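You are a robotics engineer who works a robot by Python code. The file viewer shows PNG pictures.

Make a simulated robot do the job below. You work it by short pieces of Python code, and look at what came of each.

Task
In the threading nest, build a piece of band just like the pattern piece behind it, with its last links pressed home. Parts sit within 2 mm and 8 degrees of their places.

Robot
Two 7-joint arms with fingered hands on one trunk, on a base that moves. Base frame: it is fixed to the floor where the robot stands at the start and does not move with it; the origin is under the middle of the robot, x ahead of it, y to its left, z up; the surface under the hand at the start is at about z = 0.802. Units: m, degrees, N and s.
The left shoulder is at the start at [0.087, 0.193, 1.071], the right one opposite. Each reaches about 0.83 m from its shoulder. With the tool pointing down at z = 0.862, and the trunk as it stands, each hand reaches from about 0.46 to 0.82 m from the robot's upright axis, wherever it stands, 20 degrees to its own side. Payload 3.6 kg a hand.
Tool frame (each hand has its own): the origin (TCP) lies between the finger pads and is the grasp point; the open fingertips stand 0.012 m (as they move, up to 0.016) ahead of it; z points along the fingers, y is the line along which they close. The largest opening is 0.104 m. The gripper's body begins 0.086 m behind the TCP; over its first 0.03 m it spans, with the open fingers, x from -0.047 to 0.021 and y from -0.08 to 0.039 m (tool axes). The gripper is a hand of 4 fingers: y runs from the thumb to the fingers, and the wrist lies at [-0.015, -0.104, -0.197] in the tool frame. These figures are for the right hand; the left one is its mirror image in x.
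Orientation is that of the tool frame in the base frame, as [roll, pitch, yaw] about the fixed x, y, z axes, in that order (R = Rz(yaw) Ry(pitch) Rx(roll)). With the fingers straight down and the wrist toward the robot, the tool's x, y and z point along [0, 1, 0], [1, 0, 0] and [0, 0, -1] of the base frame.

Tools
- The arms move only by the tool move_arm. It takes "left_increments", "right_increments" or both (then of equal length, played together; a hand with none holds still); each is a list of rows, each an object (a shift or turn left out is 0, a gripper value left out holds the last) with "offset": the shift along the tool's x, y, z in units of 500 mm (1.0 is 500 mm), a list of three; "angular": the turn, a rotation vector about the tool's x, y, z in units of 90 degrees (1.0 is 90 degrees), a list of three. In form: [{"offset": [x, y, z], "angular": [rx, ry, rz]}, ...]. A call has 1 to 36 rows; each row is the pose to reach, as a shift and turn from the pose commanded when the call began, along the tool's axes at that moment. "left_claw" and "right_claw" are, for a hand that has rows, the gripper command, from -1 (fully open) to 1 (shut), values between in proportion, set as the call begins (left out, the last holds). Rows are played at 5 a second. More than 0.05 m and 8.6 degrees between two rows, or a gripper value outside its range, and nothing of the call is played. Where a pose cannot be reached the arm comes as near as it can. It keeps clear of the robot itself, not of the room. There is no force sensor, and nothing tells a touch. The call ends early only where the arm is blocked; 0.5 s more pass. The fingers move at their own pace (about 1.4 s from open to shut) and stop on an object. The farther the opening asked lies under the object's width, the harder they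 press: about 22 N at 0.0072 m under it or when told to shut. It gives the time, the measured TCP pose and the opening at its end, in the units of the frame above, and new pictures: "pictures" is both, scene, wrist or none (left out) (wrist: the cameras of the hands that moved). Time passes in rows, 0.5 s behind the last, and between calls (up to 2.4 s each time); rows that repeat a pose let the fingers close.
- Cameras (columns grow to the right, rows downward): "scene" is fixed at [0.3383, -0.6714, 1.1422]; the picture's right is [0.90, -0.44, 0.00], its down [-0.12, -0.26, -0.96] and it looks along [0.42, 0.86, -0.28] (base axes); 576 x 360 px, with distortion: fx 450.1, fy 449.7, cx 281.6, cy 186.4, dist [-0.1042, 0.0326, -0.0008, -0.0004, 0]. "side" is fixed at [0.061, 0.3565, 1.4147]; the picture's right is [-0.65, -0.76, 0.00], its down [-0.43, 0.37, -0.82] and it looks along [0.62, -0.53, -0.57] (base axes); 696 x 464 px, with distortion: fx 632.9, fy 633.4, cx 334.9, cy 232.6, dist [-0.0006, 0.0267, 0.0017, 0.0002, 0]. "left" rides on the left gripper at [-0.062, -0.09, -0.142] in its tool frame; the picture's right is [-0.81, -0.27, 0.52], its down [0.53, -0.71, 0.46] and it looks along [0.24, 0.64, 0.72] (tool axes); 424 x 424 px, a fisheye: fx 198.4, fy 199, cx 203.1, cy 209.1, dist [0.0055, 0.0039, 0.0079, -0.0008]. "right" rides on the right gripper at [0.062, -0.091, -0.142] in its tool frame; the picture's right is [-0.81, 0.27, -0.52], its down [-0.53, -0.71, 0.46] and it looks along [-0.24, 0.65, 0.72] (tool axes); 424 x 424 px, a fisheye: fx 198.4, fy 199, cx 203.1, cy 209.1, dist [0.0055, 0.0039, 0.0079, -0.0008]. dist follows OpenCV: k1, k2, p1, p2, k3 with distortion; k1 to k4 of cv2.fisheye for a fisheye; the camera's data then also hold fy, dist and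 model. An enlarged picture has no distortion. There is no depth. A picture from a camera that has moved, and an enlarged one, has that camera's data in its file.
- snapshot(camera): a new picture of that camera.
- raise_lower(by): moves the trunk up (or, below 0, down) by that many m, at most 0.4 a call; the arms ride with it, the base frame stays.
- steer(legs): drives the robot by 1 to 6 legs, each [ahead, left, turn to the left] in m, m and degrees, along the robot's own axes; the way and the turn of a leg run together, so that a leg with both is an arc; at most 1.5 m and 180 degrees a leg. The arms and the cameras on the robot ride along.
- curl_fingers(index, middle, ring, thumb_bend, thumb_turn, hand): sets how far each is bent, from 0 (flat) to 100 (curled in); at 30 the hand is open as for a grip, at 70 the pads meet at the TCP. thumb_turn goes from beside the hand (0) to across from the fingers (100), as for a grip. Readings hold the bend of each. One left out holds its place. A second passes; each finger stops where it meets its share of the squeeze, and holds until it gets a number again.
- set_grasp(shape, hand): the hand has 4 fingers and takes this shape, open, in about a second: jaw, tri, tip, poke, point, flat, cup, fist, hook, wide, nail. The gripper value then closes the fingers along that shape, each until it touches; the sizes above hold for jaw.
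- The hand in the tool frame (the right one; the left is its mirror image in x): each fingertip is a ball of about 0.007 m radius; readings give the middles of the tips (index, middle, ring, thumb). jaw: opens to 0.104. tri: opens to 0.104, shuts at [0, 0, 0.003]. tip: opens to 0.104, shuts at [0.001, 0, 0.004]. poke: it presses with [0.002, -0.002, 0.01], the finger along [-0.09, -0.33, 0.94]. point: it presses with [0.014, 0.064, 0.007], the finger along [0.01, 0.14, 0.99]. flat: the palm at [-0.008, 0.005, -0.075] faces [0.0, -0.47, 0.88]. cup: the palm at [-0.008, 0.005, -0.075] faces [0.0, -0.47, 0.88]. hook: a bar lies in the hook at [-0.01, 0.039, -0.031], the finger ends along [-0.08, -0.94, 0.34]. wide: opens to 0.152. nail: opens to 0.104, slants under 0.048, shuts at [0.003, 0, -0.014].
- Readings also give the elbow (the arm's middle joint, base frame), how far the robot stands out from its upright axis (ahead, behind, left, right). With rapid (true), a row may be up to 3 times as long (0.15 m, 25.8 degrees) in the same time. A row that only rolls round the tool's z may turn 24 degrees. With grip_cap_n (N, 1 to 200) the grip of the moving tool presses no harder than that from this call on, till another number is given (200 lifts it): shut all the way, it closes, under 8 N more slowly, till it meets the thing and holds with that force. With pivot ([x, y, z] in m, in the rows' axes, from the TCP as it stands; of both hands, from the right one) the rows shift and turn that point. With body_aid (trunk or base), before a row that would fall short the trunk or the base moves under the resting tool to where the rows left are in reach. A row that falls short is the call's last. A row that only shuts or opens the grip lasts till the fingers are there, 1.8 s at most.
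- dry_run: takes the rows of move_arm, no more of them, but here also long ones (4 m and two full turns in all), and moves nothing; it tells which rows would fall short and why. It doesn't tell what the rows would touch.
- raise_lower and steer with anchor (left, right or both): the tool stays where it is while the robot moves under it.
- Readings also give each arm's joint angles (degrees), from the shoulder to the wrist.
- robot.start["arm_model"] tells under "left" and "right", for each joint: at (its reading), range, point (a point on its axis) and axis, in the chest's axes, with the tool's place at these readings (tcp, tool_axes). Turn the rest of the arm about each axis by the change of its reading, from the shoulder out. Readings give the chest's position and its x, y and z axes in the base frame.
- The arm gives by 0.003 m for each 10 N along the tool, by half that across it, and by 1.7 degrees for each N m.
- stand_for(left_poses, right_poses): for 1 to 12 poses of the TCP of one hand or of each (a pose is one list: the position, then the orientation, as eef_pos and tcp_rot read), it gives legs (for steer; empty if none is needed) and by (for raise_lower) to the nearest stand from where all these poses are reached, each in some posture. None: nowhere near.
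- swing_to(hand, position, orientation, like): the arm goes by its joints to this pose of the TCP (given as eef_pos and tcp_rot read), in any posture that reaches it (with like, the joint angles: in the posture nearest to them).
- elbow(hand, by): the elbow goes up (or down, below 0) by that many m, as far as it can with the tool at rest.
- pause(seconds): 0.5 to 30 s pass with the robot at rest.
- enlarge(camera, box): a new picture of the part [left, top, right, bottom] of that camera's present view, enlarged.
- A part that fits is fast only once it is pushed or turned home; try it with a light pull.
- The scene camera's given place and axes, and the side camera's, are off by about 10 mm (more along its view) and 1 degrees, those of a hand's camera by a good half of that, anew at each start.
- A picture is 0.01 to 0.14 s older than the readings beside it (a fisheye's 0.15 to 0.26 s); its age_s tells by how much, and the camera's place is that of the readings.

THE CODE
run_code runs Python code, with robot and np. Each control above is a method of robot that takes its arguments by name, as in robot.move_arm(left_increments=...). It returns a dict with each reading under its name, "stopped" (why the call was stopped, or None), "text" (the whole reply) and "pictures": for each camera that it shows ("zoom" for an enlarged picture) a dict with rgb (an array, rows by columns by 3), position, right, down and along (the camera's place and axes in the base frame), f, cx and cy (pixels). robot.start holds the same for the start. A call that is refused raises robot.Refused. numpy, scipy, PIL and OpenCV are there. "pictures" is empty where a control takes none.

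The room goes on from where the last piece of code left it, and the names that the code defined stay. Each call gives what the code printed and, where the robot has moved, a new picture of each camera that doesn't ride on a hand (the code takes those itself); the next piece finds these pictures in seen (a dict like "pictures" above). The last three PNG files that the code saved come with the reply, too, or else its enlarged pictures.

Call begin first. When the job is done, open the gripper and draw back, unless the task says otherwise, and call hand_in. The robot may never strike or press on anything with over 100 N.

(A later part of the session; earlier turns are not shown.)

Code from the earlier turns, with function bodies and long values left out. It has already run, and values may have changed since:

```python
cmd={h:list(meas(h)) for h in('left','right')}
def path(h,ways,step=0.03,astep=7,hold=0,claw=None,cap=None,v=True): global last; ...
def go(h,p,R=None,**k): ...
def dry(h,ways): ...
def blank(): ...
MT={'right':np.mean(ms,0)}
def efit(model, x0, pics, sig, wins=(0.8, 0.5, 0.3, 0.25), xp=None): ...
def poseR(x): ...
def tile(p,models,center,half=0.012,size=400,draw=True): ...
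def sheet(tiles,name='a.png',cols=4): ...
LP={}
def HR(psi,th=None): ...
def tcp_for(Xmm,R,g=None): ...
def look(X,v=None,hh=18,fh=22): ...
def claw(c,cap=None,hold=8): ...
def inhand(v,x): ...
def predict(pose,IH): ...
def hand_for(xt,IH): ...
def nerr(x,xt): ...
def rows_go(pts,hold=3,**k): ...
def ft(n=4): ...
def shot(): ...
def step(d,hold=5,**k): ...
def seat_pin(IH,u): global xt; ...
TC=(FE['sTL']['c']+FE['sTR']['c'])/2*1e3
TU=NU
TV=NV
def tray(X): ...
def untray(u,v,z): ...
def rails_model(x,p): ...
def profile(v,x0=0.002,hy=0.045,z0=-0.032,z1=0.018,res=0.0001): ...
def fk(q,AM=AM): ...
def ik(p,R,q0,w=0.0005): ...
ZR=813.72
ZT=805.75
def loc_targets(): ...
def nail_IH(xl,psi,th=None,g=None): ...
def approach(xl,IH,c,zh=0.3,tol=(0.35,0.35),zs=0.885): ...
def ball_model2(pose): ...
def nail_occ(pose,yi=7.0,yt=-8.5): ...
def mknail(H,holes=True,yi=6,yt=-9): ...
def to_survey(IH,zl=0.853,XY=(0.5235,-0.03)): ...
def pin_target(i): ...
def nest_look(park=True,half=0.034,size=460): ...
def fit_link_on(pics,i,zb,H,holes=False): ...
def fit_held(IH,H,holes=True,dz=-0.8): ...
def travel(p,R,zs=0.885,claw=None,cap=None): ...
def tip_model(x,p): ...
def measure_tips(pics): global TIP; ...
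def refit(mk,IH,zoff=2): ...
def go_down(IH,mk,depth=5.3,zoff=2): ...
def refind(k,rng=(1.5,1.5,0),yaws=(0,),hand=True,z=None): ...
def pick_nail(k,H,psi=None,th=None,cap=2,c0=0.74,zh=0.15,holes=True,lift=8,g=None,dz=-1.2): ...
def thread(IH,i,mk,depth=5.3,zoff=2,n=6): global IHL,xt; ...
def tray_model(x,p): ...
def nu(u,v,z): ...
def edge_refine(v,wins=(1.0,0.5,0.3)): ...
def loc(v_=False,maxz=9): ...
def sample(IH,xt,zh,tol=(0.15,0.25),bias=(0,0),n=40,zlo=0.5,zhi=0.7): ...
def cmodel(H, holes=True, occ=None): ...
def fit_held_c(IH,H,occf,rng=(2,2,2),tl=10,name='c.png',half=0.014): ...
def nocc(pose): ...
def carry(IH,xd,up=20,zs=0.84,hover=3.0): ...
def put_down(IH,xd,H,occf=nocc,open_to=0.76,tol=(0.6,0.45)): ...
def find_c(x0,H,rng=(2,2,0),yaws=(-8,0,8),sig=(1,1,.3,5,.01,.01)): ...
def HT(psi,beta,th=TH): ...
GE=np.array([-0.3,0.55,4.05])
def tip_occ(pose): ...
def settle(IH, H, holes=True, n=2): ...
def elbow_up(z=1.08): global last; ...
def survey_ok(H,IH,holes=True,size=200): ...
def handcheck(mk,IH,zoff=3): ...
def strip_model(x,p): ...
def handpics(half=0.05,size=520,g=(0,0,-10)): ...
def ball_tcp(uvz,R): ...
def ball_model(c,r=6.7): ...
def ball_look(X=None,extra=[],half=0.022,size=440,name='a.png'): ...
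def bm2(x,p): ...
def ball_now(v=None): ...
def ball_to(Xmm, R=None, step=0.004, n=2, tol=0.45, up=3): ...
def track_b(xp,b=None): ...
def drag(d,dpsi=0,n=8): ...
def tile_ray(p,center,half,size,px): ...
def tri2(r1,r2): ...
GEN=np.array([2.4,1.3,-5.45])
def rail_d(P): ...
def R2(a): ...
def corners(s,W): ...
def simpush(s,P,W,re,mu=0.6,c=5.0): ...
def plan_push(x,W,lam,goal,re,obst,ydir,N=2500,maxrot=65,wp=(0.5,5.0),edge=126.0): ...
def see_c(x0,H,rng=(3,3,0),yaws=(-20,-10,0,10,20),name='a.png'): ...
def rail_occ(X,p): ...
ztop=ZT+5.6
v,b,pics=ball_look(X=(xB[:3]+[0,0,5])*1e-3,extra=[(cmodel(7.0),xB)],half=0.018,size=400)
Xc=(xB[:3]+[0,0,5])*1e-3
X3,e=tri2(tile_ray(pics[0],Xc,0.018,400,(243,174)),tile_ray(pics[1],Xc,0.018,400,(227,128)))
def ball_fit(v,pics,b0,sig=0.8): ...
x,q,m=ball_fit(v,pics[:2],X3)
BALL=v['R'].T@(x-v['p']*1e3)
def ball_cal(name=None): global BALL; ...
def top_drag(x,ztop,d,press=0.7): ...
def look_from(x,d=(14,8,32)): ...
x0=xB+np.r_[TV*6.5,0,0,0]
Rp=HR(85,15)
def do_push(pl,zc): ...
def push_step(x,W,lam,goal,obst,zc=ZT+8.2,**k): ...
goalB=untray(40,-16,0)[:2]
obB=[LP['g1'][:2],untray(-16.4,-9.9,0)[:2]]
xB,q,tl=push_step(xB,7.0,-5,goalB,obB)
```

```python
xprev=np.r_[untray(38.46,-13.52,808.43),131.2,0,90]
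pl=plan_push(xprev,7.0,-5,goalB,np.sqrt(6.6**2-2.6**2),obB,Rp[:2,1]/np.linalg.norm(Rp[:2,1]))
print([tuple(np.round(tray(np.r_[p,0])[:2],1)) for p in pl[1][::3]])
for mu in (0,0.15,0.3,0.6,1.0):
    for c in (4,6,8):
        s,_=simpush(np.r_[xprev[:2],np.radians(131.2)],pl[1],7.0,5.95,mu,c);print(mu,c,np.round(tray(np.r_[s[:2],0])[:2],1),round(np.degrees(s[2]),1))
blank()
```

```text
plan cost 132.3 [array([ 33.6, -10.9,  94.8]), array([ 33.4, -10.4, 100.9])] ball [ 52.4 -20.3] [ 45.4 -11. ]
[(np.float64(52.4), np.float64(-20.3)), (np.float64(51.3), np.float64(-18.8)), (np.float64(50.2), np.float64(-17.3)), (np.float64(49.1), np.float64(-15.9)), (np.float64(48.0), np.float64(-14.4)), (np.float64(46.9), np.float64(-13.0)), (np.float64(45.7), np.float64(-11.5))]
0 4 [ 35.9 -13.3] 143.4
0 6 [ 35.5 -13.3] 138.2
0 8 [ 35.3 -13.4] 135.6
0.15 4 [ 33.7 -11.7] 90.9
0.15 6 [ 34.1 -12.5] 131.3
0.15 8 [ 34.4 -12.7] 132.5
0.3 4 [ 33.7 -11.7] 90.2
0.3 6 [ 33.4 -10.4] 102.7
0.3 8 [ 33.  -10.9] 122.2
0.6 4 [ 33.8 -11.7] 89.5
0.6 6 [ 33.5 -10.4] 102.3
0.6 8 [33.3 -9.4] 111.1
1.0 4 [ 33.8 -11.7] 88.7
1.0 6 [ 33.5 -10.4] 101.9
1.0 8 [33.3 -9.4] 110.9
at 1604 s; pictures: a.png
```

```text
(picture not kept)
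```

```python
import time
def plan_push(x,W,lam,goal,re,obst,ydir,N=1200,maxrot=75,wp=(0.15,0.0),edge=126.0,dv=None,verbose=True):
    rg=np.random.default_rng(1);cand=[];bestp=None
    V=((0.6,5.0,0.5),(0.2,7.0,-0.5),(0.2,5.5,0.5),(0.6,7.0,-0.5))
    def ev(a,h,L,kp,sh):
        s0=np.r_[x[:2]+TV[:2]*sh,np.radians(x[3])]
        if sh and (rail_d(corners(s0,W)).min()<0.7 or rail_d(s0[:2])[0]<6.5): return None
        e=np.array([np.cos(a),np.sin(a)]);Rm=R2(s0[2])
        for r in np.arange(8,18,0.25):
            q=Rm.T@(e*r)
            if np.linalg.norm(q-np.clip(q,[-6.6,-W/2],[6.6,W/2]))>=7.2+1.2*max(0,-e@ydir): break
        n=max(3,int(L/0.6));ang=a+np.pi+h+kp*np.arange(n)*L/n
        P=s0[:2]+e*r+np.vstack([[0,0],np.cumsum(np.c_[np.cos(ang),np.sin(ang)]*L/n,0)])
        if min(rail_d(P).min(),rail_d(P+1.5*ydir).min())<7.3: return None
        if any(np.linalg.norm(P-o,axis=1).min()<16 for o in obst): return None
        cs=[];so=[];nn=np.array([-e[1],e[0]])
        for mu,c,o in V:
            s,dm=simpush(s0,P+nn*o,W,re,mu,c);so.append(s)
            if dm<0.1 or abs(np.degrees(s[2]-s0[2]))>maxrot or abs((s[:2]-TC[:2])@TU[:2])>edge-4 or rail_d(s[:2])[0]<6.0: return None
            dp=s[:2]-goal;cs.append(abs(np.degrees(s[2])-lam)+wp[0]*abs(dp@TU[:2])+wp[1]*max(0,abs(dp@TV[:2])-0.3)+0.1*L+(4 if sh else 0))
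            if bestp is not None and cs[-1]>bestp[0]+25: return None
        return (0.5*np.mean(cs)+0.5*max(cs),P,so,(a,h,L,kp,sh))
    for i in range(N*3):
        sh=0 if dv is None or i%4==0 else rg.uniform(*dv)
        o=ev(rg.uniform(0,2*np.pi),rg.uniform(-1.0,1.0),rg.uniform(3,24),rg.uniform(-0.07,0.07),sh)
        if o:
            cand.append(o)
            if bestp is None or o[0]<bestp[0]: bestp=o
    cand.sort(key=lambda o:o[0])
    for i in range(500):
        b=cand[rg.integers(min(5,len(cand)))] if i<200 else bestp
        o=ev(*(np.array(b[3])+rg.normal(size=5)*[0.06,0.08,1.2,0.01,0.6*(b[3][4]!=0)]))
        if o and o[0]<bestp[0]: bestp=o
    if verbose: print('plan shift %.1f'%bestp[3][4],[tuple(np.round(np.r_[tray(np.r_[s[:2],0])[:2],np.degrees(s[2])]).astype(int).tolist()) for s in bestp[2]],'ball',np.round(tray(np.r_[bestp[1][0],0])[:2],1),np.round(tray(np.r_[bestp[1][-1],0])[:2],1))
    return bestp
xs=xB.copy();t0=time.time()
for k in range(6):
    vv=tray(xs)[1];pl=plan_push(xs,7.0,-5,goalB,6.0,obB,TU[:2],dv=(-23-vv,-9-vv));s=np.mean(pl[2],0);xs=np.r_[s[:2],xs[2],np.degrees(s[2]),0,90]
    if abs(xs[3]+5)<6 or time.time()-t0>80: break
print(time.time()-t0);blank()
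```

```text
plan shift -6.7 [(27, -22, 91), (29, -22, 102), (29, -22, 98), (27, -21, 100)] ball [ 42.1 -12.6] [ 26.4 -11.9]
plan shift 7.2 [(44, -13, 35), (42, -13, 45), (43, -12, 42), (44, -15, 44)] ball [ 12.9 -13. ] [ 33.4 -20.9]
plan shift -2.8 [(28, -11, -7), (28, -11, -5), (28, -11, -4), (28, -11, -5)] ball [ 54.  -20.9] [ 37.3 -11. ]
19.5451717376709
at 1604 s; pictures: a.png
```

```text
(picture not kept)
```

```python
def drag_to(x,W,d,ztop=ZT+5.6):
    R=HR(85,21);go('right',tcp_for(np.r_[x[:2],ztop+24],R,BALL),R,step=0.012,hold=1,v=False)
    top_drag(x,ztop,d+d/np.linalg.norm(d)*0.3);x0=x+np.r_[d,0,0,0];look_from(x0);x,q,tl=see_c(x0,W,yaws=(-10,0,10));ball_cal();return x,q,tl
def cycle(x,W,lam,goal,obst,vr=(-23,-9),**k):
    vv=tray(x)[1];pl=plan_push(x,W,lam,goal,6.0,obst,TU[:2],dv=(vr[0]-vv,vr[1]-vv),**k);T=[]
    if abs(pl[3][4])>0.8:
        x,q,T=drag_to(x,W,TV*pl[3][4])
        if min(q)<0.5: return x,False
    x,q,tl=push_step(x,W,lam,goal,obst,**k);sheet(T+tl,cols=4);return x,min(q)>0.5
xB,ok=cycle(xB,7.0,-5,goalB,obB)
```

```text
plan shift -6.7 [(27, -22, 91), (29, -22, 102), (29, -22, 98), (27, -21, 100)] ball [ 42.1 -12.6] [ 26.4 -11.9]
ball at [ 33.16 -11.93 820.28] err [-0.12  0.36  0.33]
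link [ 34.41 -18.27 808.44] 129.7 [0.82, 0.8]
ball cal [ 1.46 -0.28  3.6 ] [1.0, 0.94] True
plan shift 0.0 [(41, -21, 92), (41, -22, 102), (41, -22, 95), (41, -22, 101)] ball [ 20.3 -11.3] [ 28.7 -20.9]
ball at [ 20.13 -11.24 813.83] err [ 0.06 -0.15 -0.12]
link [ 40.1  -20.07 808.47] 129.6 [0.7, 0.86]
ball cal [1.52 0.03 3.82] [0.71, 0.89] True
at 1625 s; pictures: scene, side, a.png
```

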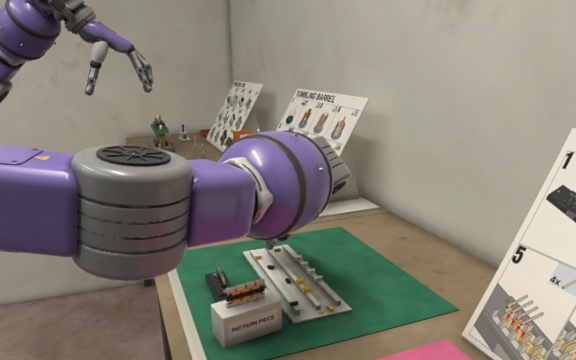

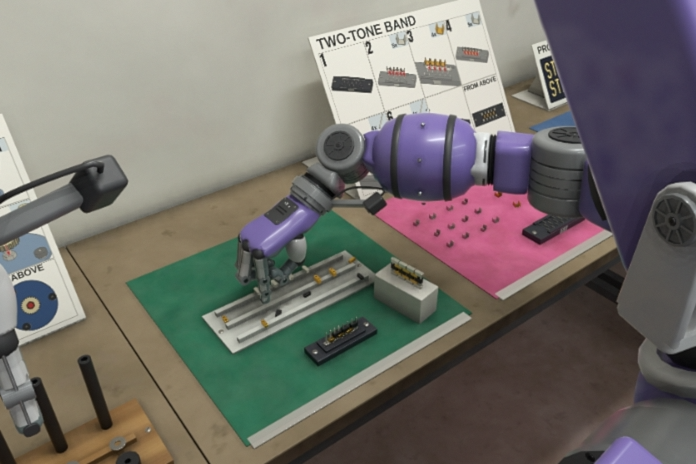

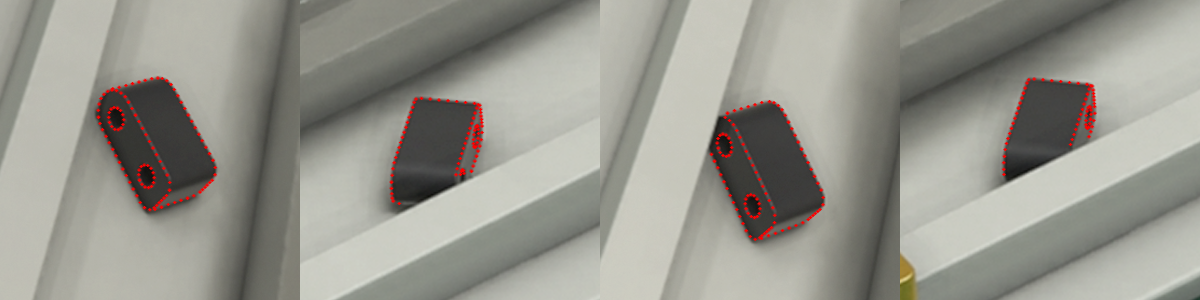

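```python
def press_slide(P0,d,psi0,dpsi,ztop=ZT+5.6,press=0.7):
    R=HR(psi0,21);go('right',tcp_for(np.r_[P0[:2],ztop+24],R,BALL),R,step=0.012,hold=1,v=False)
    v,b=ball_to(np.r_[P0[:2],ztop+6.6+2.0],step=0.005,n=4,tol=0.4)
    c=cmd['right'][0].copy();dz=(b[2]-6.6-ztop+press)*1e-3
    rows_go([c-[0,0,dz/2]]*2+[c-[0,0,dz]],hold=4)
    drag(d,dpsi,n=max(3,int(np.linalg.norm(d)/1.4)))
    v,b=ball_now();print('end of slide',np.round(tray(b),2))
    c=cmd['right'][0].copy();rows_go([c+[0,0,0.0015],c+[0,0,0.003],c+[0,0,0.007],c+[0,0,0.014]],hold=0)
def lax(x): a=np.array([np.cos(np.radians(x[3])),np.sin(np.radians(x[3])),0]);return a,np.array([a[1],-a[0],0])
a,n=lax(xB)
press_slide(xB[:3]-3.5*a+0.5*n,-TU*14-TV*3.6,95,-16)
x0=xB+np.r_[-TU*13.5-TV*2.5,-12,0,0];look_from(x0);xB,q,tl=see_c(x0,7.0);ball_cal()
```

```text
ball at [ 37.67 -16.91 819.72] err [ 0.33 -0.31 -0.23]
end of slide [ 24.12 -20.93 817.23]
link [ 29.13 -21.87 808.49] 117.5 [0.76, 0.92]
ball cal [1.48 1.27 3.73] [1.0, 0.95] True
at 1642 s; pictures: scene, side, a.png
```

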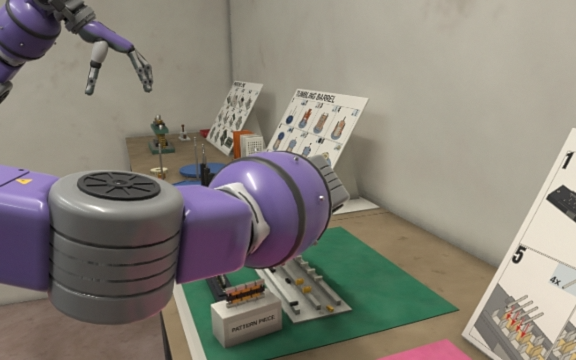

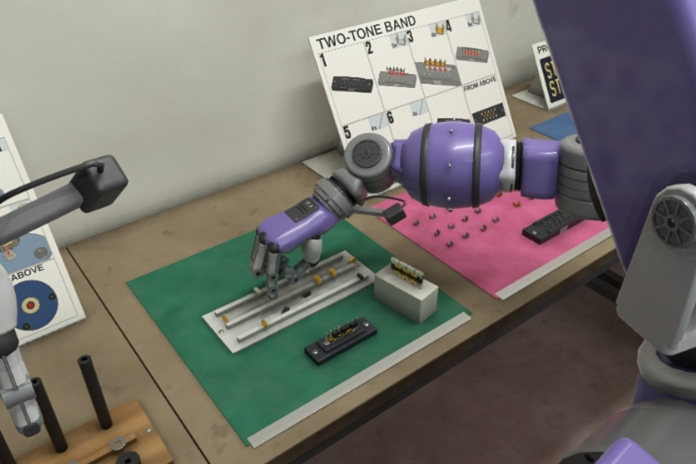

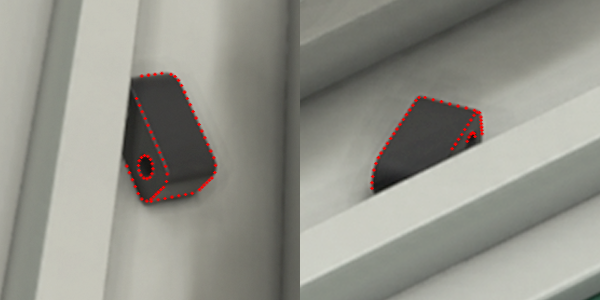

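```python
a,n=lax(xB)
press_slide(xB[:3]-3.0*a+1.0*n,-TU*20-TV*3.4,95,-20)
x0=xB+np.r_[-TU*18.5-TV*1.6,-16,0,0];look_from(x0,(14,12,32));xB,q,tl=see_c(x0,7.0);ball_cal()
```

```text
ball at [ 27.43 -19.41 819.65] err [ 0.03  0.29 -0.3 ]
end of slide [  7.24 -22.99 817.8 ]
link [ 11.76 -22.86 808.45] 103.0 [0.85, 0.99]
ball cal [1.83 0.69 4.36] [0.95, 0.63] True
at 1660 s; pictures: scene, side, a.png
```

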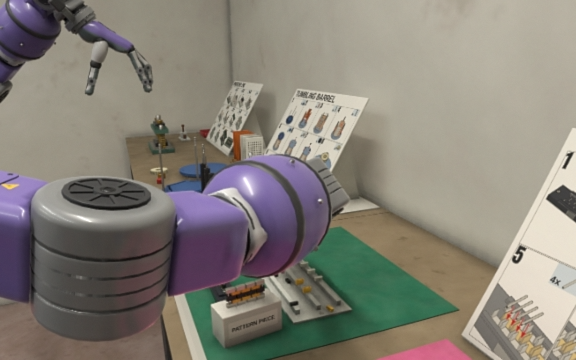

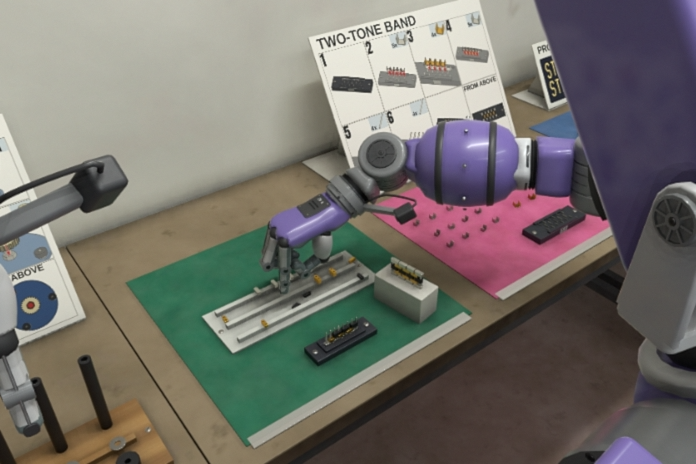

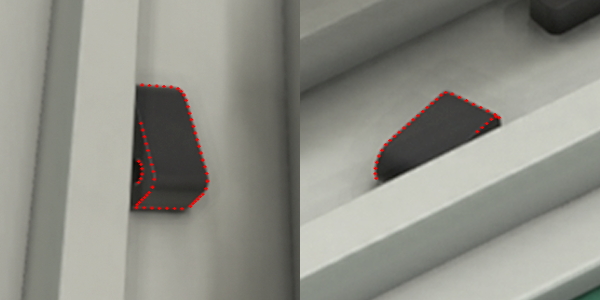

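```python
Pp=np.array([untray(9.9,vv,0)[:2] for vv in (-11.0,-11.6,-12.2,-12.6,-13.2,-13.6,-14.2)])
Rp=HR(85,15)
do_push((0,Pp),ZT+8.2)
x0=xB+np.r_[-TV*1.0,-10,0,0];look_from(x0,(14,16,32));xB,q,tl=see_c(x0,7.0,rng=(2,2,0),yaws=(-10,0,10));ball_cal()
```

```text
ball at [ 10.13 -11.48 814.69] err [-0.46  0.27  0.74]
link [ 11.34 -24.31 808.47] 89.1 [0.96, 1.0]
ball cal [1.92 0.53 3.99] [1.0, 0.99] True
at 1678 s; pictures: scene, side, a.png
```

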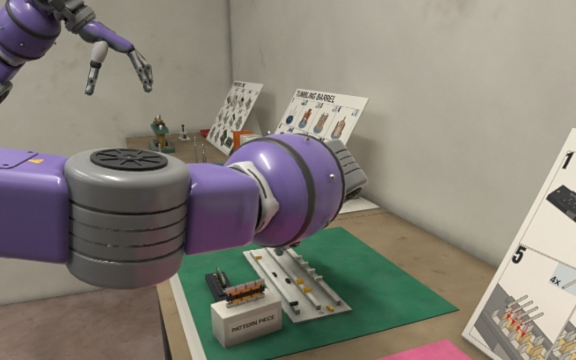

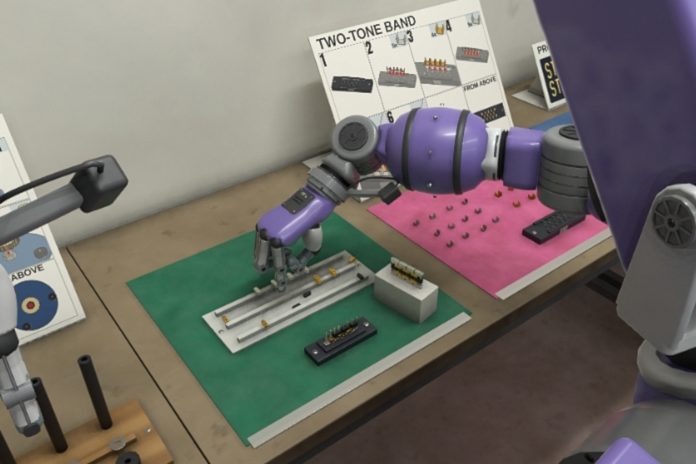

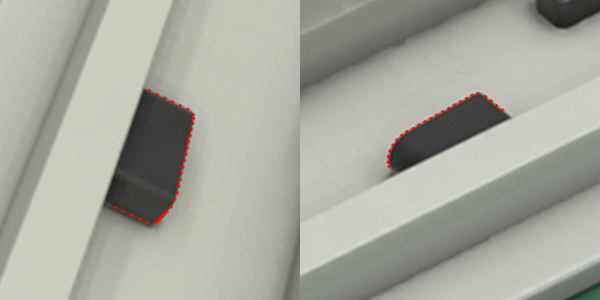

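```python
a,n=lax(xB)
press_slide(xB[:3]-1.5*a+1.6*n,TU*16+TV*4.5,85,0)
x0=xB+np.r_[TU*15+TV*4.2,0,0,0];look_from(x0,(14,12,32));xB,q,t1=see_c(x0,7.0,yaws=(-10,0,10));ball_cal()
if min(q)>0.6:
    a,n=lax(xB);tb=tray(xB);d=TU*(43.5-tb[0])+TV*(-15.4-tb[1])
    press_slide(xB[:3]-1.5*a,d,85,0)
    x0=xB+np.r_[d*0.96,0,0,0];look_from(x0,(14,12,32));xB,q,t2=see_c(x0,7.0,yaws=(-10,0,10));sheet(t1+t2,cols=4)
```

```text
ball at [  9.81 -22.57 820.15] err [ 0.02 -0.15  0.2 ]
end of slide [ 25.36 -17.99 817.26]
link [ 25.68 -19.82 808.44] 88.8 [0.9, 0.85]
ball cal [1.83 0.7  4.06] [0.95, 0.89] True
ball at [ 24.34 -19.67 820.04] err [0.07 0.15 0.09]
end of slide [ 41.72 -15.37 817.7 ]
link [ 39.59 -15.53 808.44] 88.8 [0.84, 0.75]
at 1716 s; pictures: scene, side, a.png
```

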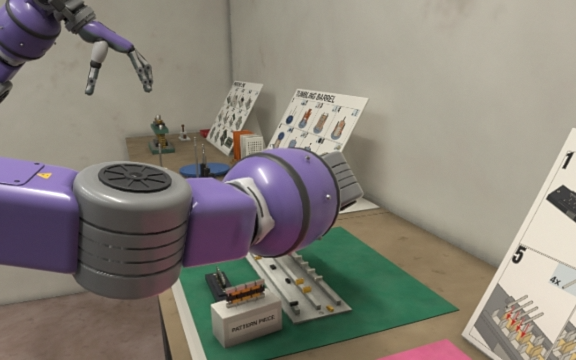

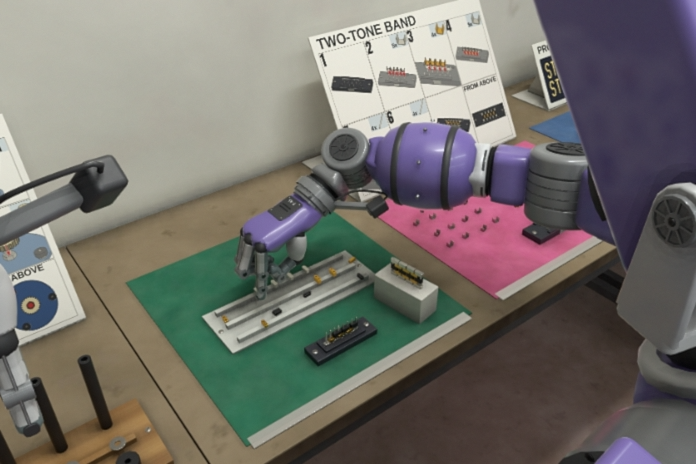

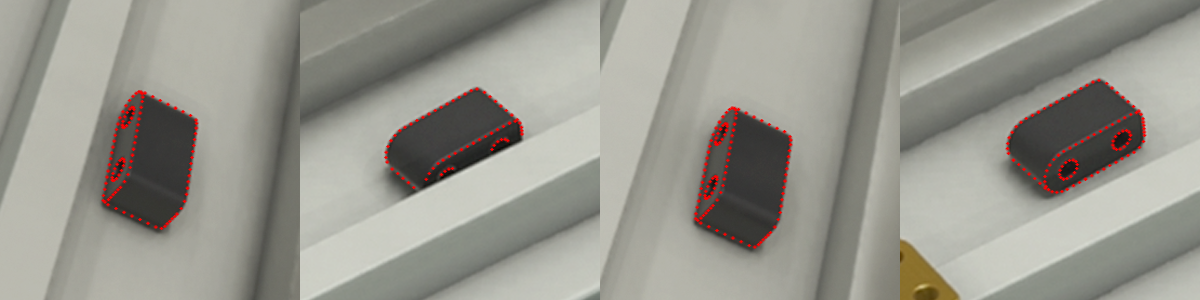

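```python
xB[2]=ZT+2.8
go('right',cmd['right'][0]+[0,0,0.03],step=0.012,hold=1,v=False)
last=robot.set_grasp(shape='nail',hand='right');claw(0.54,2,4)
def nocc_now(pose):
    f=np.array(last['right_fingertips'])*1e3;return nail_occ(pose,f[0,1],f[3,1]+0.5)
def end_pick(x,H,psi,zh=0.9,lift=5):
    R=HR(psi,2.5);IH=(GEN+[0,0,-2.8],R.T@poseR(x))
    p,R=hand_for(x,IH);travel(p+[0,0,0.016],R,0.86,claw=0.62);go('right',p+[0,0,0.010],hold=3,v=False);elbow_up()
    v=sample(IH,x,zh,(0.5,0.45),zlo=0.3,zhi=0.3)
    if v is None: return None
    IH=inhand(v,x);X=x[:3]*1e-3
    v,pics=look(X,v,hh=24,fh=24);sheet([tile(q,[(cmodel(H),x)],X,0.02,330) for q in pics],'b.png')
    claw(0.70,2,5);claw(1.0,2,14)
    go('right',cmd['right'][0]+[0,0,lift*1e-3],step=0.0017,hold=6,v=False)
    IH,xx,v=fit_held_c(IH,H,nocc_now);print(np.round(IH[0],2));return IH
IH=end_pick(xB,7.0,86.5)
```

```text
w 0.0246 [  1.8  19.4 -13.5   1.9 -20.  -15.4]
elbow [0.3878, -0.2723, 1.0784] None
  hover after 1 tries: 0.01,-0.23,-0.2 sd 0.07
w 0.0152 [  3.2  15.3 -13.2   2.1 -15.6 -14.8]
w 0.0087 [  3.3  10.1 -13.9   2.5 -14.3 -15. ]
held [622.3 -25.9 813.5  88.2  -1.8  86.8] change [-0.7 -2.3  0.  -0.6 -1.8 -3.3] [0.74, 0.71, 0.68] [[3.3, 10.1, -13.9], [2.5, -14.3, -15.0]] 0.07
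[ 2.69 -1.13 -7.71]
at 1735 s; pictures: scene, side, b.png, c.png
```

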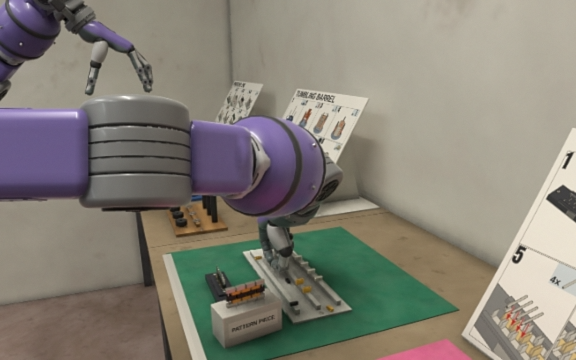

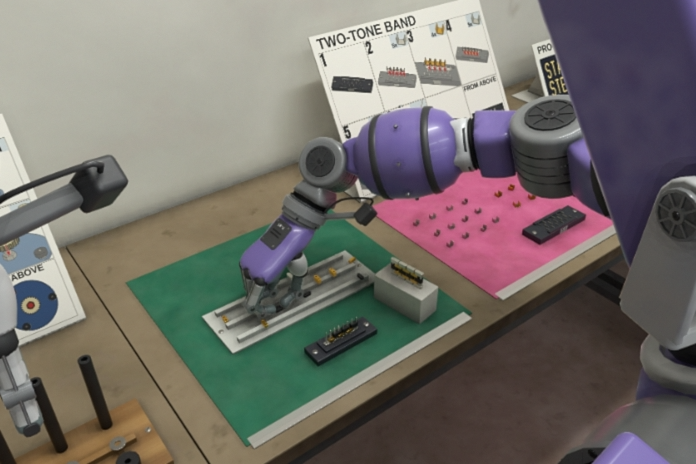

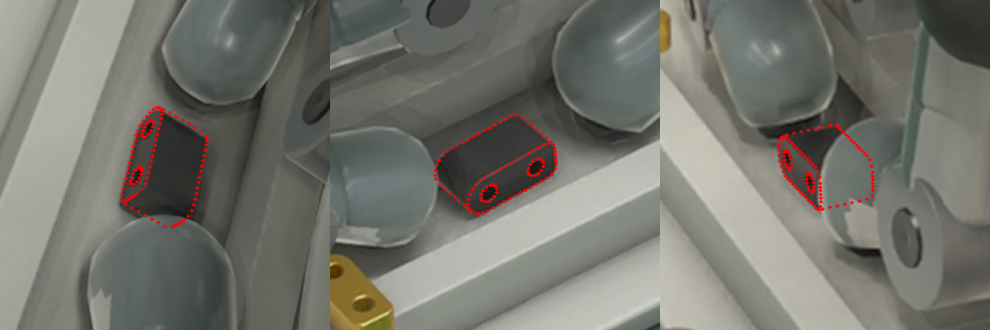

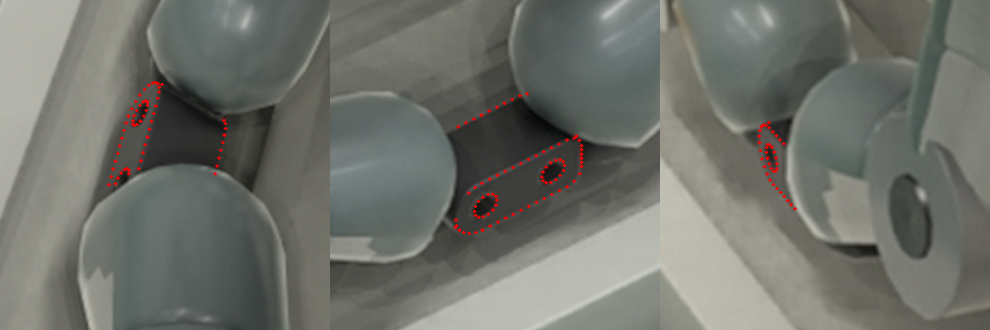

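```python
def to_rail(IH,u,H,vv=-32,hz=6.5):
    xd=np.r_[untray(u,vv,ZR+2.8),-5,0,90]
    pd_,Rd=hand_for(xd,IH);c=cmd['right'][0].copy();z=pd_[2]+hz*1e-3
    print('tilt',np.round(Rd[:,2],2))
    path('right',[([c[0],c[1],z],None,0.003),([pd_[0],pd_[1],z],Rd,0.004),(pd_+[0,0,0.004],None,0.003)],astep=3.5,hold=5,v=False);elbow_up()
    IH,xx,v=fit_held_c(IH,H,nocc_now);print(np.round(IH[0],2));return IH,xd
IH,xd=to_rail(IH,25,7.0)
```

```text
tilt [ 0.02  0.05 -1.  ]
held [604.8 -36.  820.3  -4.6  -0.5  85.2] change [-0.3  0.2 -0.4  0.6 -0.4 -4.7] [0.84, 0.75, 0.66] [[3.3, 10.1, -13.9], [2.5, -14.3, -15.0]] 0.04
[ 2.87 -1.43 -7.26]
at 1743 s; pictures: scene, side, c.png
```

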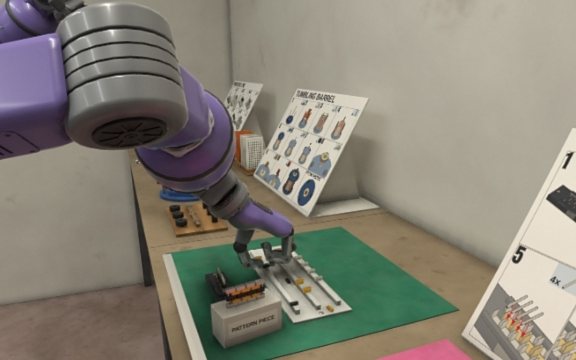

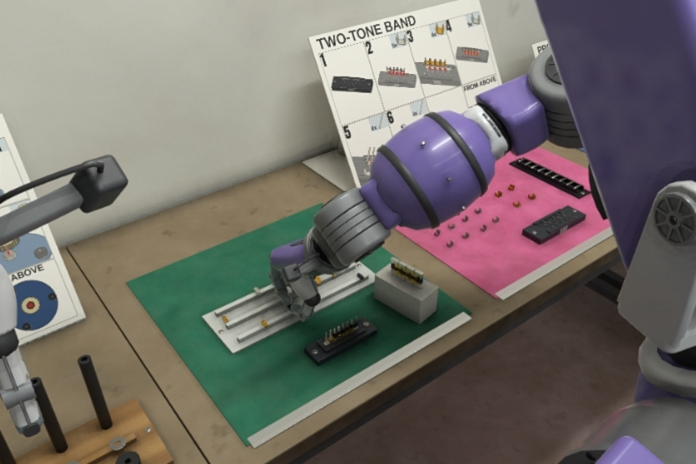

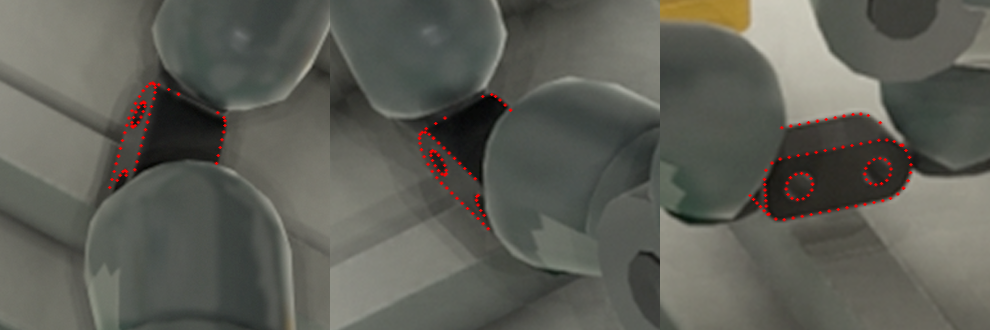

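```python
ok=put_down(IH,xd,7.0,open_to=0.58)
go('right',cmd['right'][0]+[0.012,-0.01,0.012],HR(10),hold=5,v=False);elbow_up()
xB=find_c(xd,7.0)
```

```text
hover after 1 tries: 0.48,0.00,-0.4 sd 0.04
  put [ 0.37 -0.09 -0.04 -0.15 -0.05 -0.21]
w 0.0086 [  3.3  10.1 -13.9   2.5 -14.3 -15. ]
w 0.0219 [  2.6  17.5 -14.3   2.6 -19.5 -14.6]
[605.51 -36.3  816.43  -3.67   0.    90.  ] [0.8, 0.8, 0.76] tray [ 25.46 -31.97 816.43]
at 1754 s; pictures: scene, side, a.png
```

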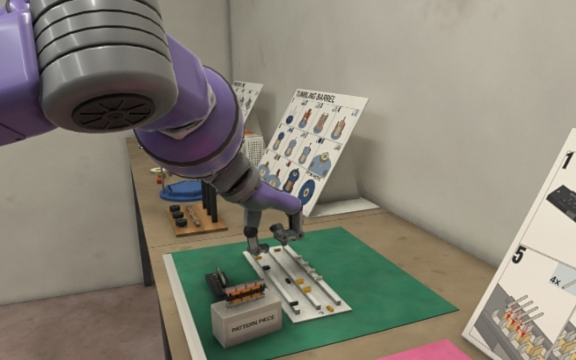

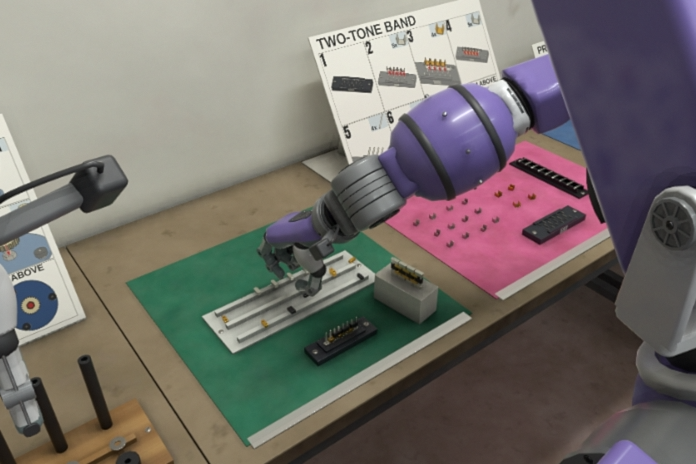

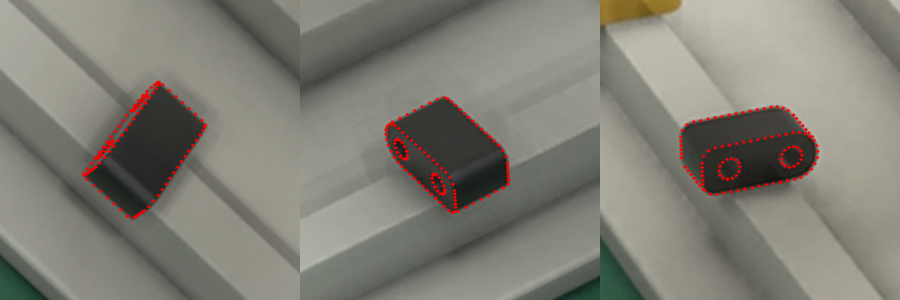

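```python
import linecache
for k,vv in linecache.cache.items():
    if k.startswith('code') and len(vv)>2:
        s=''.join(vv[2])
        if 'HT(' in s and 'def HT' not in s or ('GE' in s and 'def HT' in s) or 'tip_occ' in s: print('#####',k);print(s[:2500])
blank()
```

```text
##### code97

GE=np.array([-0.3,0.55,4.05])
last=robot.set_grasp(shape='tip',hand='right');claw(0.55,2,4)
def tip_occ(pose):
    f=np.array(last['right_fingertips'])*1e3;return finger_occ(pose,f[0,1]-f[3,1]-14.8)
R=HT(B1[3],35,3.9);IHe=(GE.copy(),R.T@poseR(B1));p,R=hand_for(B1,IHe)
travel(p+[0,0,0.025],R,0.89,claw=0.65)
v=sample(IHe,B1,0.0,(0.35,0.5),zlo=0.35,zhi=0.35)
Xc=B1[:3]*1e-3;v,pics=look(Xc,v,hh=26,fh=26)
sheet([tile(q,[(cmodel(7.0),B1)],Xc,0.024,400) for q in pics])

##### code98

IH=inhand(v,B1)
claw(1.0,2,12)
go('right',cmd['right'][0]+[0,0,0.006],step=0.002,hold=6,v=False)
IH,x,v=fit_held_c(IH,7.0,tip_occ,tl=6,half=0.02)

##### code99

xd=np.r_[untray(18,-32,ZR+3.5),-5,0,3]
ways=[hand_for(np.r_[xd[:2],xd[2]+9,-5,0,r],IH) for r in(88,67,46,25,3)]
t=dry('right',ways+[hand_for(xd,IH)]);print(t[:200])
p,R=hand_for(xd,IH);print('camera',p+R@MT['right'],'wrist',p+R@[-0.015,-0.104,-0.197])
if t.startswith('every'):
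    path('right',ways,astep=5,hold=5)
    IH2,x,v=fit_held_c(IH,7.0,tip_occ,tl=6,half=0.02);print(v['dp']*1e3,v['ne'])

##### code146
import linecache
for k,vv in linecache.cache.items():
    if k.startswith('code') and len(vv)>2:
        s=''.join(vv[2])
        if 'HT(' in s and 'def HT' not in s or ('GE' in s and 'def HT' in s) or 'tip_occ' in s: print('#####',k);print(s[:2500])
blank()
at 1754 s; pictures: a.png
```

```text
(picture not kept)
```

```python
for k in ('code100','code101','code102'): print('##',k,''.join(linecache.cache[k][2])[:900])
go('right',cmd['right'][0]+[0,0,0.03],step=0.012,hold=1,v=False)
last=robot.set_grasp(shape='tip',hand='right');claw(0.55,2,4)
def roll_approach(B,H):
    R=HT(B[3],35,3.9);IHe=(GE.copy(),R.T@poseR(B));p,R=hand_for(B,IHe)
    travel(p+[0,0,0.025],R,0.89,claw=0.63)
    v=sample(IHe,B,0.0,(0.35,0.5),zlo=0.35,zhi=0.35)
    if v is None: return None
    Xc=B[:3]*1e-3;v,pics=look(Xc,v,hh=26,fh=26)
    sheet([tile(q,[(cmodel(H),B)],Xc,0.024,400) for q in pics]);print(ft(2));return v
v=roll_approach(xB,7.0)
```

```text
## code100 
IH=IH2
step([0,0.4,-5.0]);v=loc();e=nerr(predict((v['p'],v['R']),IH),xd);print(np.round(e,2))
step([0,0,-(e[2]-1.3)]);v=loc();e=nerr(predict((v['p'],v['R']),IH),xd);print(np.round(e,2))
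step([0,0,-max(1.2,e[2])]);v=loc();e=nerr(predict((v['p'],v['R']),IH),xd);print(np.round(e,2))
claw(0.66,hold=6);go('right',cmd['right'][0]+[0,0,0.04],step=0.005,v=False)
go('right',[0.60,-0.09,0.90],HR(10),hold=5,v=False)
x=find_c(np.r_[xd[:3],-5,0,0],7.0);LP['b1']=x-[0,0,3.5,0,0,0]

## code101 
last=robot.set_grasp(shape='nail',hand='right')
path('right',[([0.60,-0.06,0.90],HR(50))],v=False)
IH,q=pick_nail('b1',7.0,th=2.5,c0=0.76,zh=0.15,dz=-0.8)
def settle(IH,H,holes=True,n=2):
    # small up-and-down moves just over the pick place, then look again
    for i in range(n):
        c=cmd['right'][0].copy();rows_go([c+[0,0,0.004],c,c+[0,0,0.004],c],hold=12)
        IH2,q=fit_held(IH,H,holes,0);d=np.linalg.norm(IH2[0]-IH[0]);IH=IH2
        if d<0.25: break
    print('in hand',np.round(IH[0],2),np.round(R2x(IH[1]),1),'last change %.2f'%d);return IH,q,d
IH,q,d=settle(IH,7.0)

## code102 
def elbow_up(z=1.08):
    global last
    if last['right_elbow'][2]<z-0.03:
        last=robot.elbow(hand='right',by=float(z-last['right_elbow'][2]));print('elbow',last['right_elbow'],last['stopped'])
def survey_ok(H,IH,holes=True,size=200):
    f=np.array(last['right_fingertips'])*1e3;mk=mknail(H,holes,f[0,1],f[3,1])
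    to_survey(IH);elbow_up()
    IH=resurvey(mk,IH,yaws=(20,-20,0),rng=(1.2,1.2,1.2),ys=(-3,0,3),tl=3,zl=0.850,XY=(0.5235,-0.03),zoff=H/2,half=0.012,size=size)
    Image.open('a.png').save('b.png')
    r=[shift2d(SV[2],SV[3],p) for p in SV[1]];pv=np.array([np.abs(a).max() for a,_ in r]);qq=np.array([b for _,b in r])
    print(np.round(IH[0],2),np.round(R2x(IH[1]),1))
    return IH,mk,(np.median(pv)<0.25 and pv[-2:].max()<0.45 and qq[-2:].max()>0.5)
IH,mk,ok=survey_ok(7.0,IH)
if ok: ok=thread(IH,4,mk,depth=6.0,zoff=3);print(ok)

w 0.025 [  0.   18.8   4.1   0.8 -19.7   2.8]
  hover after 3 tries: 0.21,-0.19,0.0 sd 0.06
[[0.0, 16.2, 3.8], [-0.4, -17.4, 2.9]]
at 1771 s; pictures: scene, side, a.png
```

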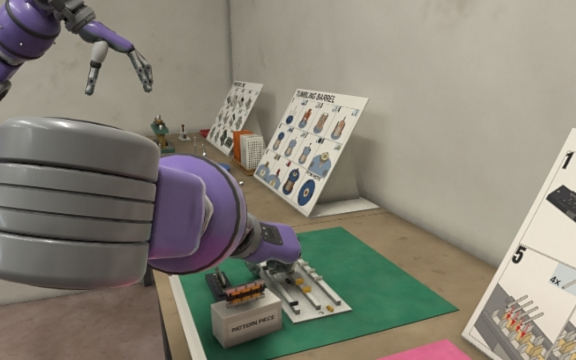

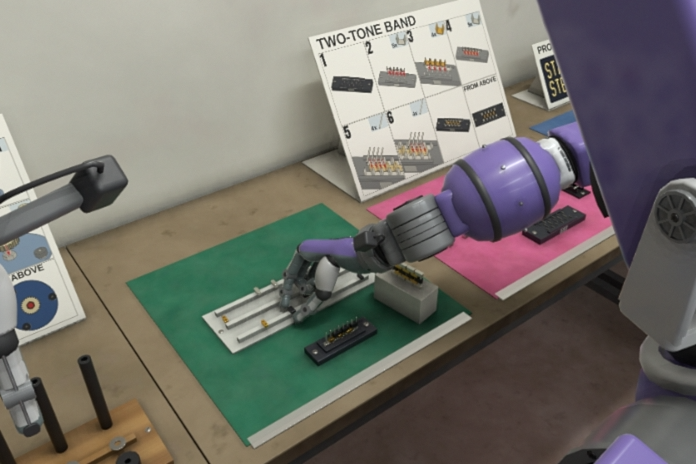

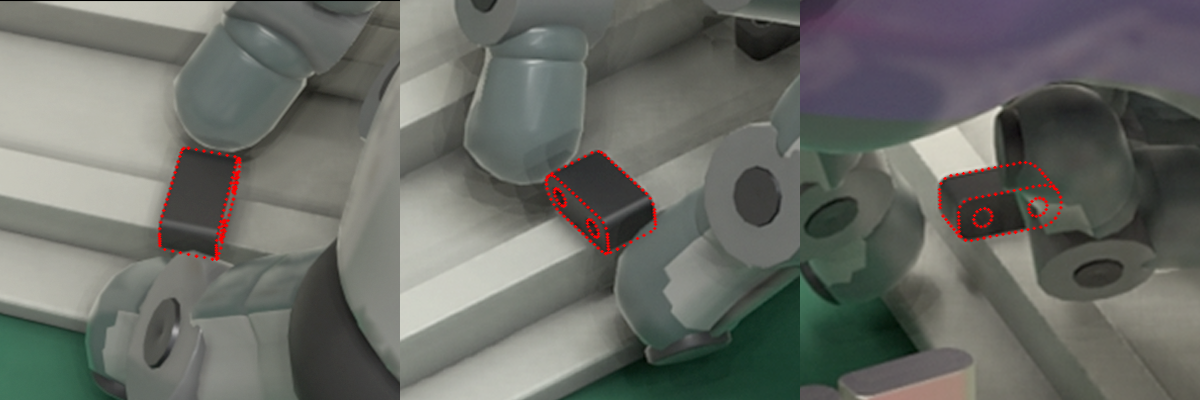

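```python
def roll_do(v,B,H,u):
    IH=inhand(v,B)
    claw(1.0,2,12)
    go('right',cmd['right'][0]+[0,0,0.006],step=0.002,hold=6,v=False)
    IH,x,v=fit_held_c(IH,H,tip_occ,tl=6,half=0.02,name='b.png')
    xd=np.r_[untray(u,-32,ZR+H/2),-5,0,3]
    ways=[hand_for(np.r_[xd[:2],xd[2]+9,-5,0,r],IH) for r in(88,67,46,25,3)]
    t=dry('right',ways+[hand_for(xd,IH)]);print(t[:100])
    p,R=hand_for(xd,IH);cam=p+R@MT['right'];print('camera',cam,'wrist',p+R@[-0.015,-0.104,-0.197])
    if t.startswith('every') and 0.845<cam[2]<0.9 and abs(x[5]-90)<10:
        path('right',ways,astep=5,hold=5)
        IH,x,v=fit_held_c(IH,H,tip_occ,tl=6,half=0.02);print(v['dp']*1e3,v['ne'])
    return IH,xd
IH,xd=roll_do(v,xB,7.0,20)
```

```text
w 0.0133 [  0.8  12.2   4.    0.7 -13.5   3.3]
held [605.1 -36.5 822.7  -3.2  -0.9  88.7] change [-0.4 -0.2  0.5  0.5 -0.9 -1.3] [0.64, 0.87, 0.42] [[0.8, 12.2, 4.0], [0.7, -13.5, 3.3]] 0.07
every row is in reach
right fingertips at the last pose, as now bent (base frame): [[0.616, -0.041, 
camera [0.5197 0.1153 0.8555] wrist [0.5017 0.1095 0.9503]
right pos [ 0.6035 -0.0376  0.8286] err mm [-1.21  1.25  0.53] rot err [-0.04  0.04  0.29] w 0.011
held [604.8 -41.3 825.2  -5.7   1.7  11.6] change [ 0.5 -0.  -0.5 -1.1  1.6  8.4] [0.8, 0.0, 0.65] [[1.5, 13.0, 3.8], [0.7, -13.5, 3.3]] 0.05
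[-0.7419  0.4094 -0.5193] 223
at 1781 s; pictures: scene, side, b.png, c.png
```

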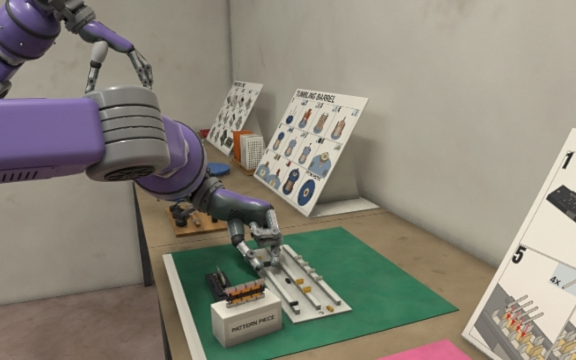

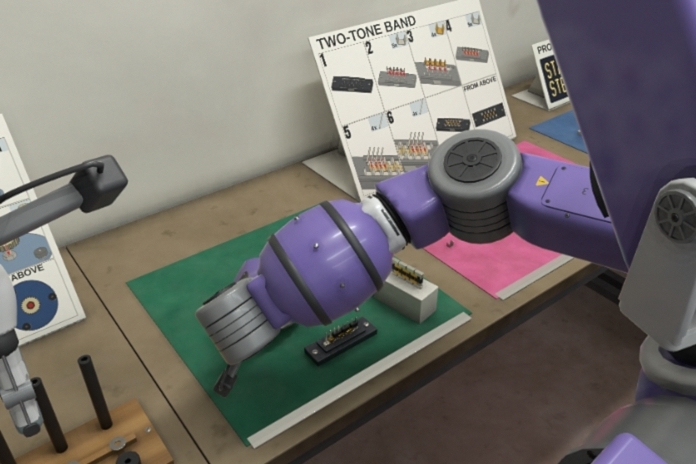

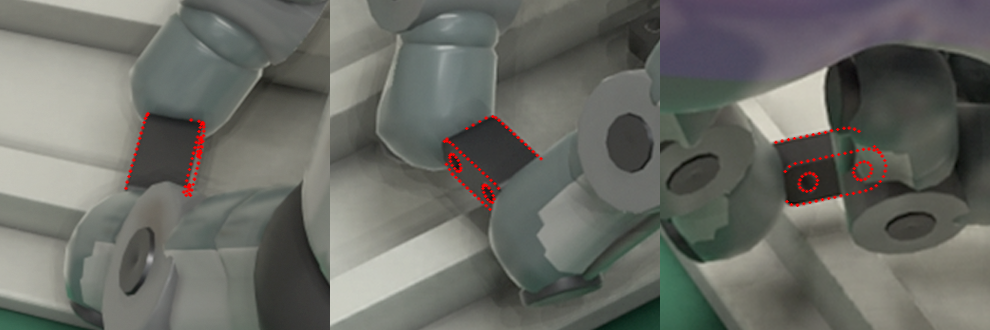

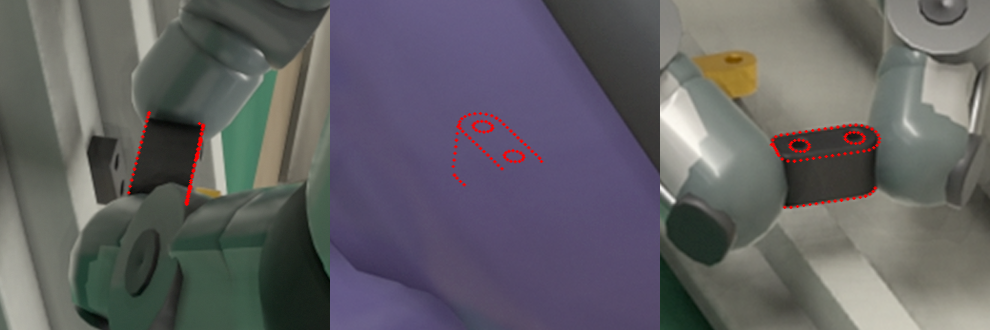

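```python
def roll_put(IH,xd,H,rr):
    xd=xd.copy();xd[5]=rr
    p,R=hand_for(xd+[0,0,8,0,0,0],IH);go('right',p,R,hold=4,v=False)
    v=loc();e=nerr(predict((v['p'],v['R']),IH),xd);print(np.round(e,2))
    step([-e[0],-e[1],-(e[2]-3.2)]);v=loc();e=nerr(predict((v['p'],v['R']),IH),xd);print(np.round(e,2))
    if abs(e[1])>1.0: print('off');return None
    step([0,0,-max(1.2,e[2]-1.4)]);v=loc();e=nerr(predict((v['p'],v['R']),IH),xd);print(np.round(e,2))
    step([0,0,-max(1.2,e[2])]);v=loc();e=nerr(predict((v['p'],v['R']),IH),xd);print(np.round(e,2))
    claw(0.66,hold=6);go('right',cmd['right'][0]+[0,0,0.04],step=0.005,v=False)
    go('right',[0.60,xd[1]*1e-3-0.04,0.90],HR(10),hold=5,v=False);elbow_up()
    return find_c(np.r_[xd[:3],-5,0,0],H)
x=roll_put(IH,xd,7.0,8.5)
if x is not None: LP['bF']=x-[0,0,3.5,0,0,0]
```

```text
[ 0.56 -0.19  7.63  0.11 -0.1   0.18]
[ 0.28 -0.08  2.71  0.09 -0.09  0.17]
[-0.04 -0.14  1.73  0.1  -0.13  0.19]
[-0.05 -0.14  0.36  0.07 -0.13  0.18]
w 0.0143 [  1.1  15.5   4.    0.6 -17.1   3.8]
elbow [0.3422, -0.3697, 1.0842] None
[604.73 -42.43 817.3   -2.39   0.    -0.  ] [0.83, 0.9, 0.79] tray [ 19.29 -32.21 817.3 ]
at 1795 s; pictures: scene, side, a.png
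```

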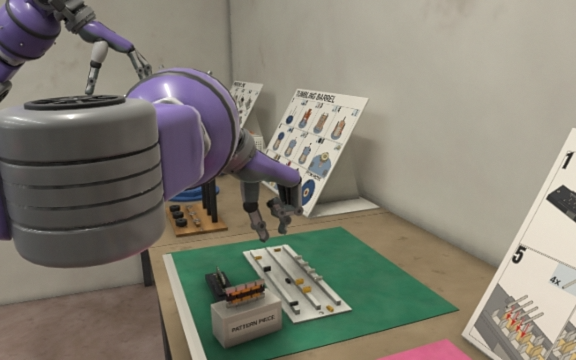

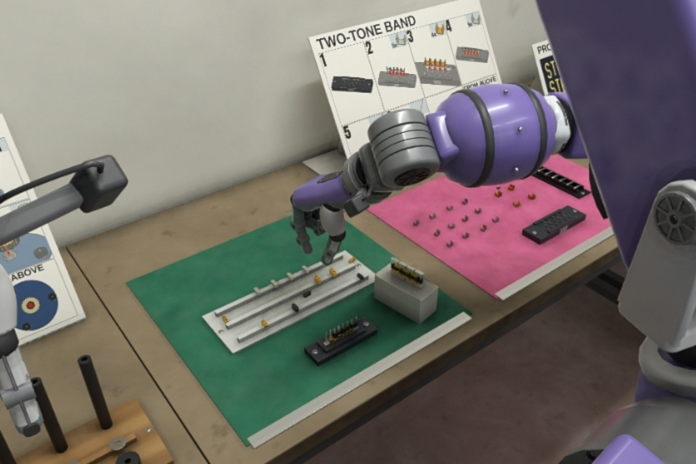

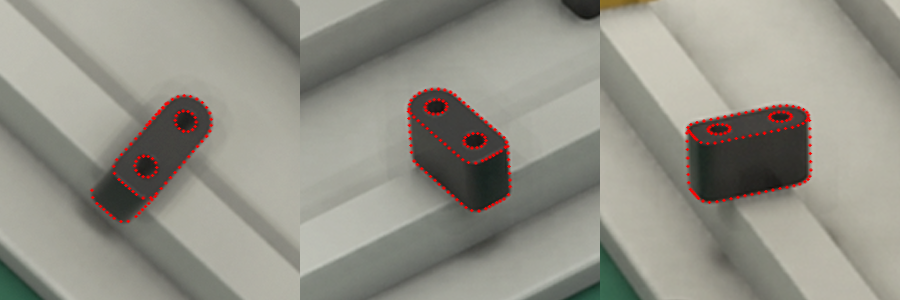

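```python
last=robot.set_grasp(shape='nail',hand='right')
path('right',[([0.60,-0.06,0.90],HR(50))],v=False)
IH,q=pick_nail('bF',7.0,th=2.5,c0=0.76,zh=0.15,dz=-0.8)
if IH is not None: IH,q,d=settle(IH,7.0)
```

```text
w 0.0176 [  3.1  16.5 -14.1   2.8 -15.  -15.3]
  hover after 2 tries: 0.01,0.03,0.0 sd 0.06
w 0.0096 [  2.3  12.2 -14.    2.1 -12.2 -14.7]
w 0.0031 [  3.5   6.9 -14.5   2.8  -9.6 -16.5]
held: change [-0.5 -0.8 -0.1  1.3 -0.7  0.1] [0.92, 0.82, 0.81] [[4.2, 7.3, -14.0], [2.8, -9.6, -16.5]] 4
held: change [ 0.   0.1 -0.   0.8  0.2  0.6] [0.91, 0.81, 0.86] [[4.2, 7.3, -14.0], [2.8, -9.6, -16.5]] 4
in hand [ 3.27 -1.09 -5.21] [177.8   0.5 178.2] last change 0.07
at 1819 s; pictures: scene, side, c.png
```

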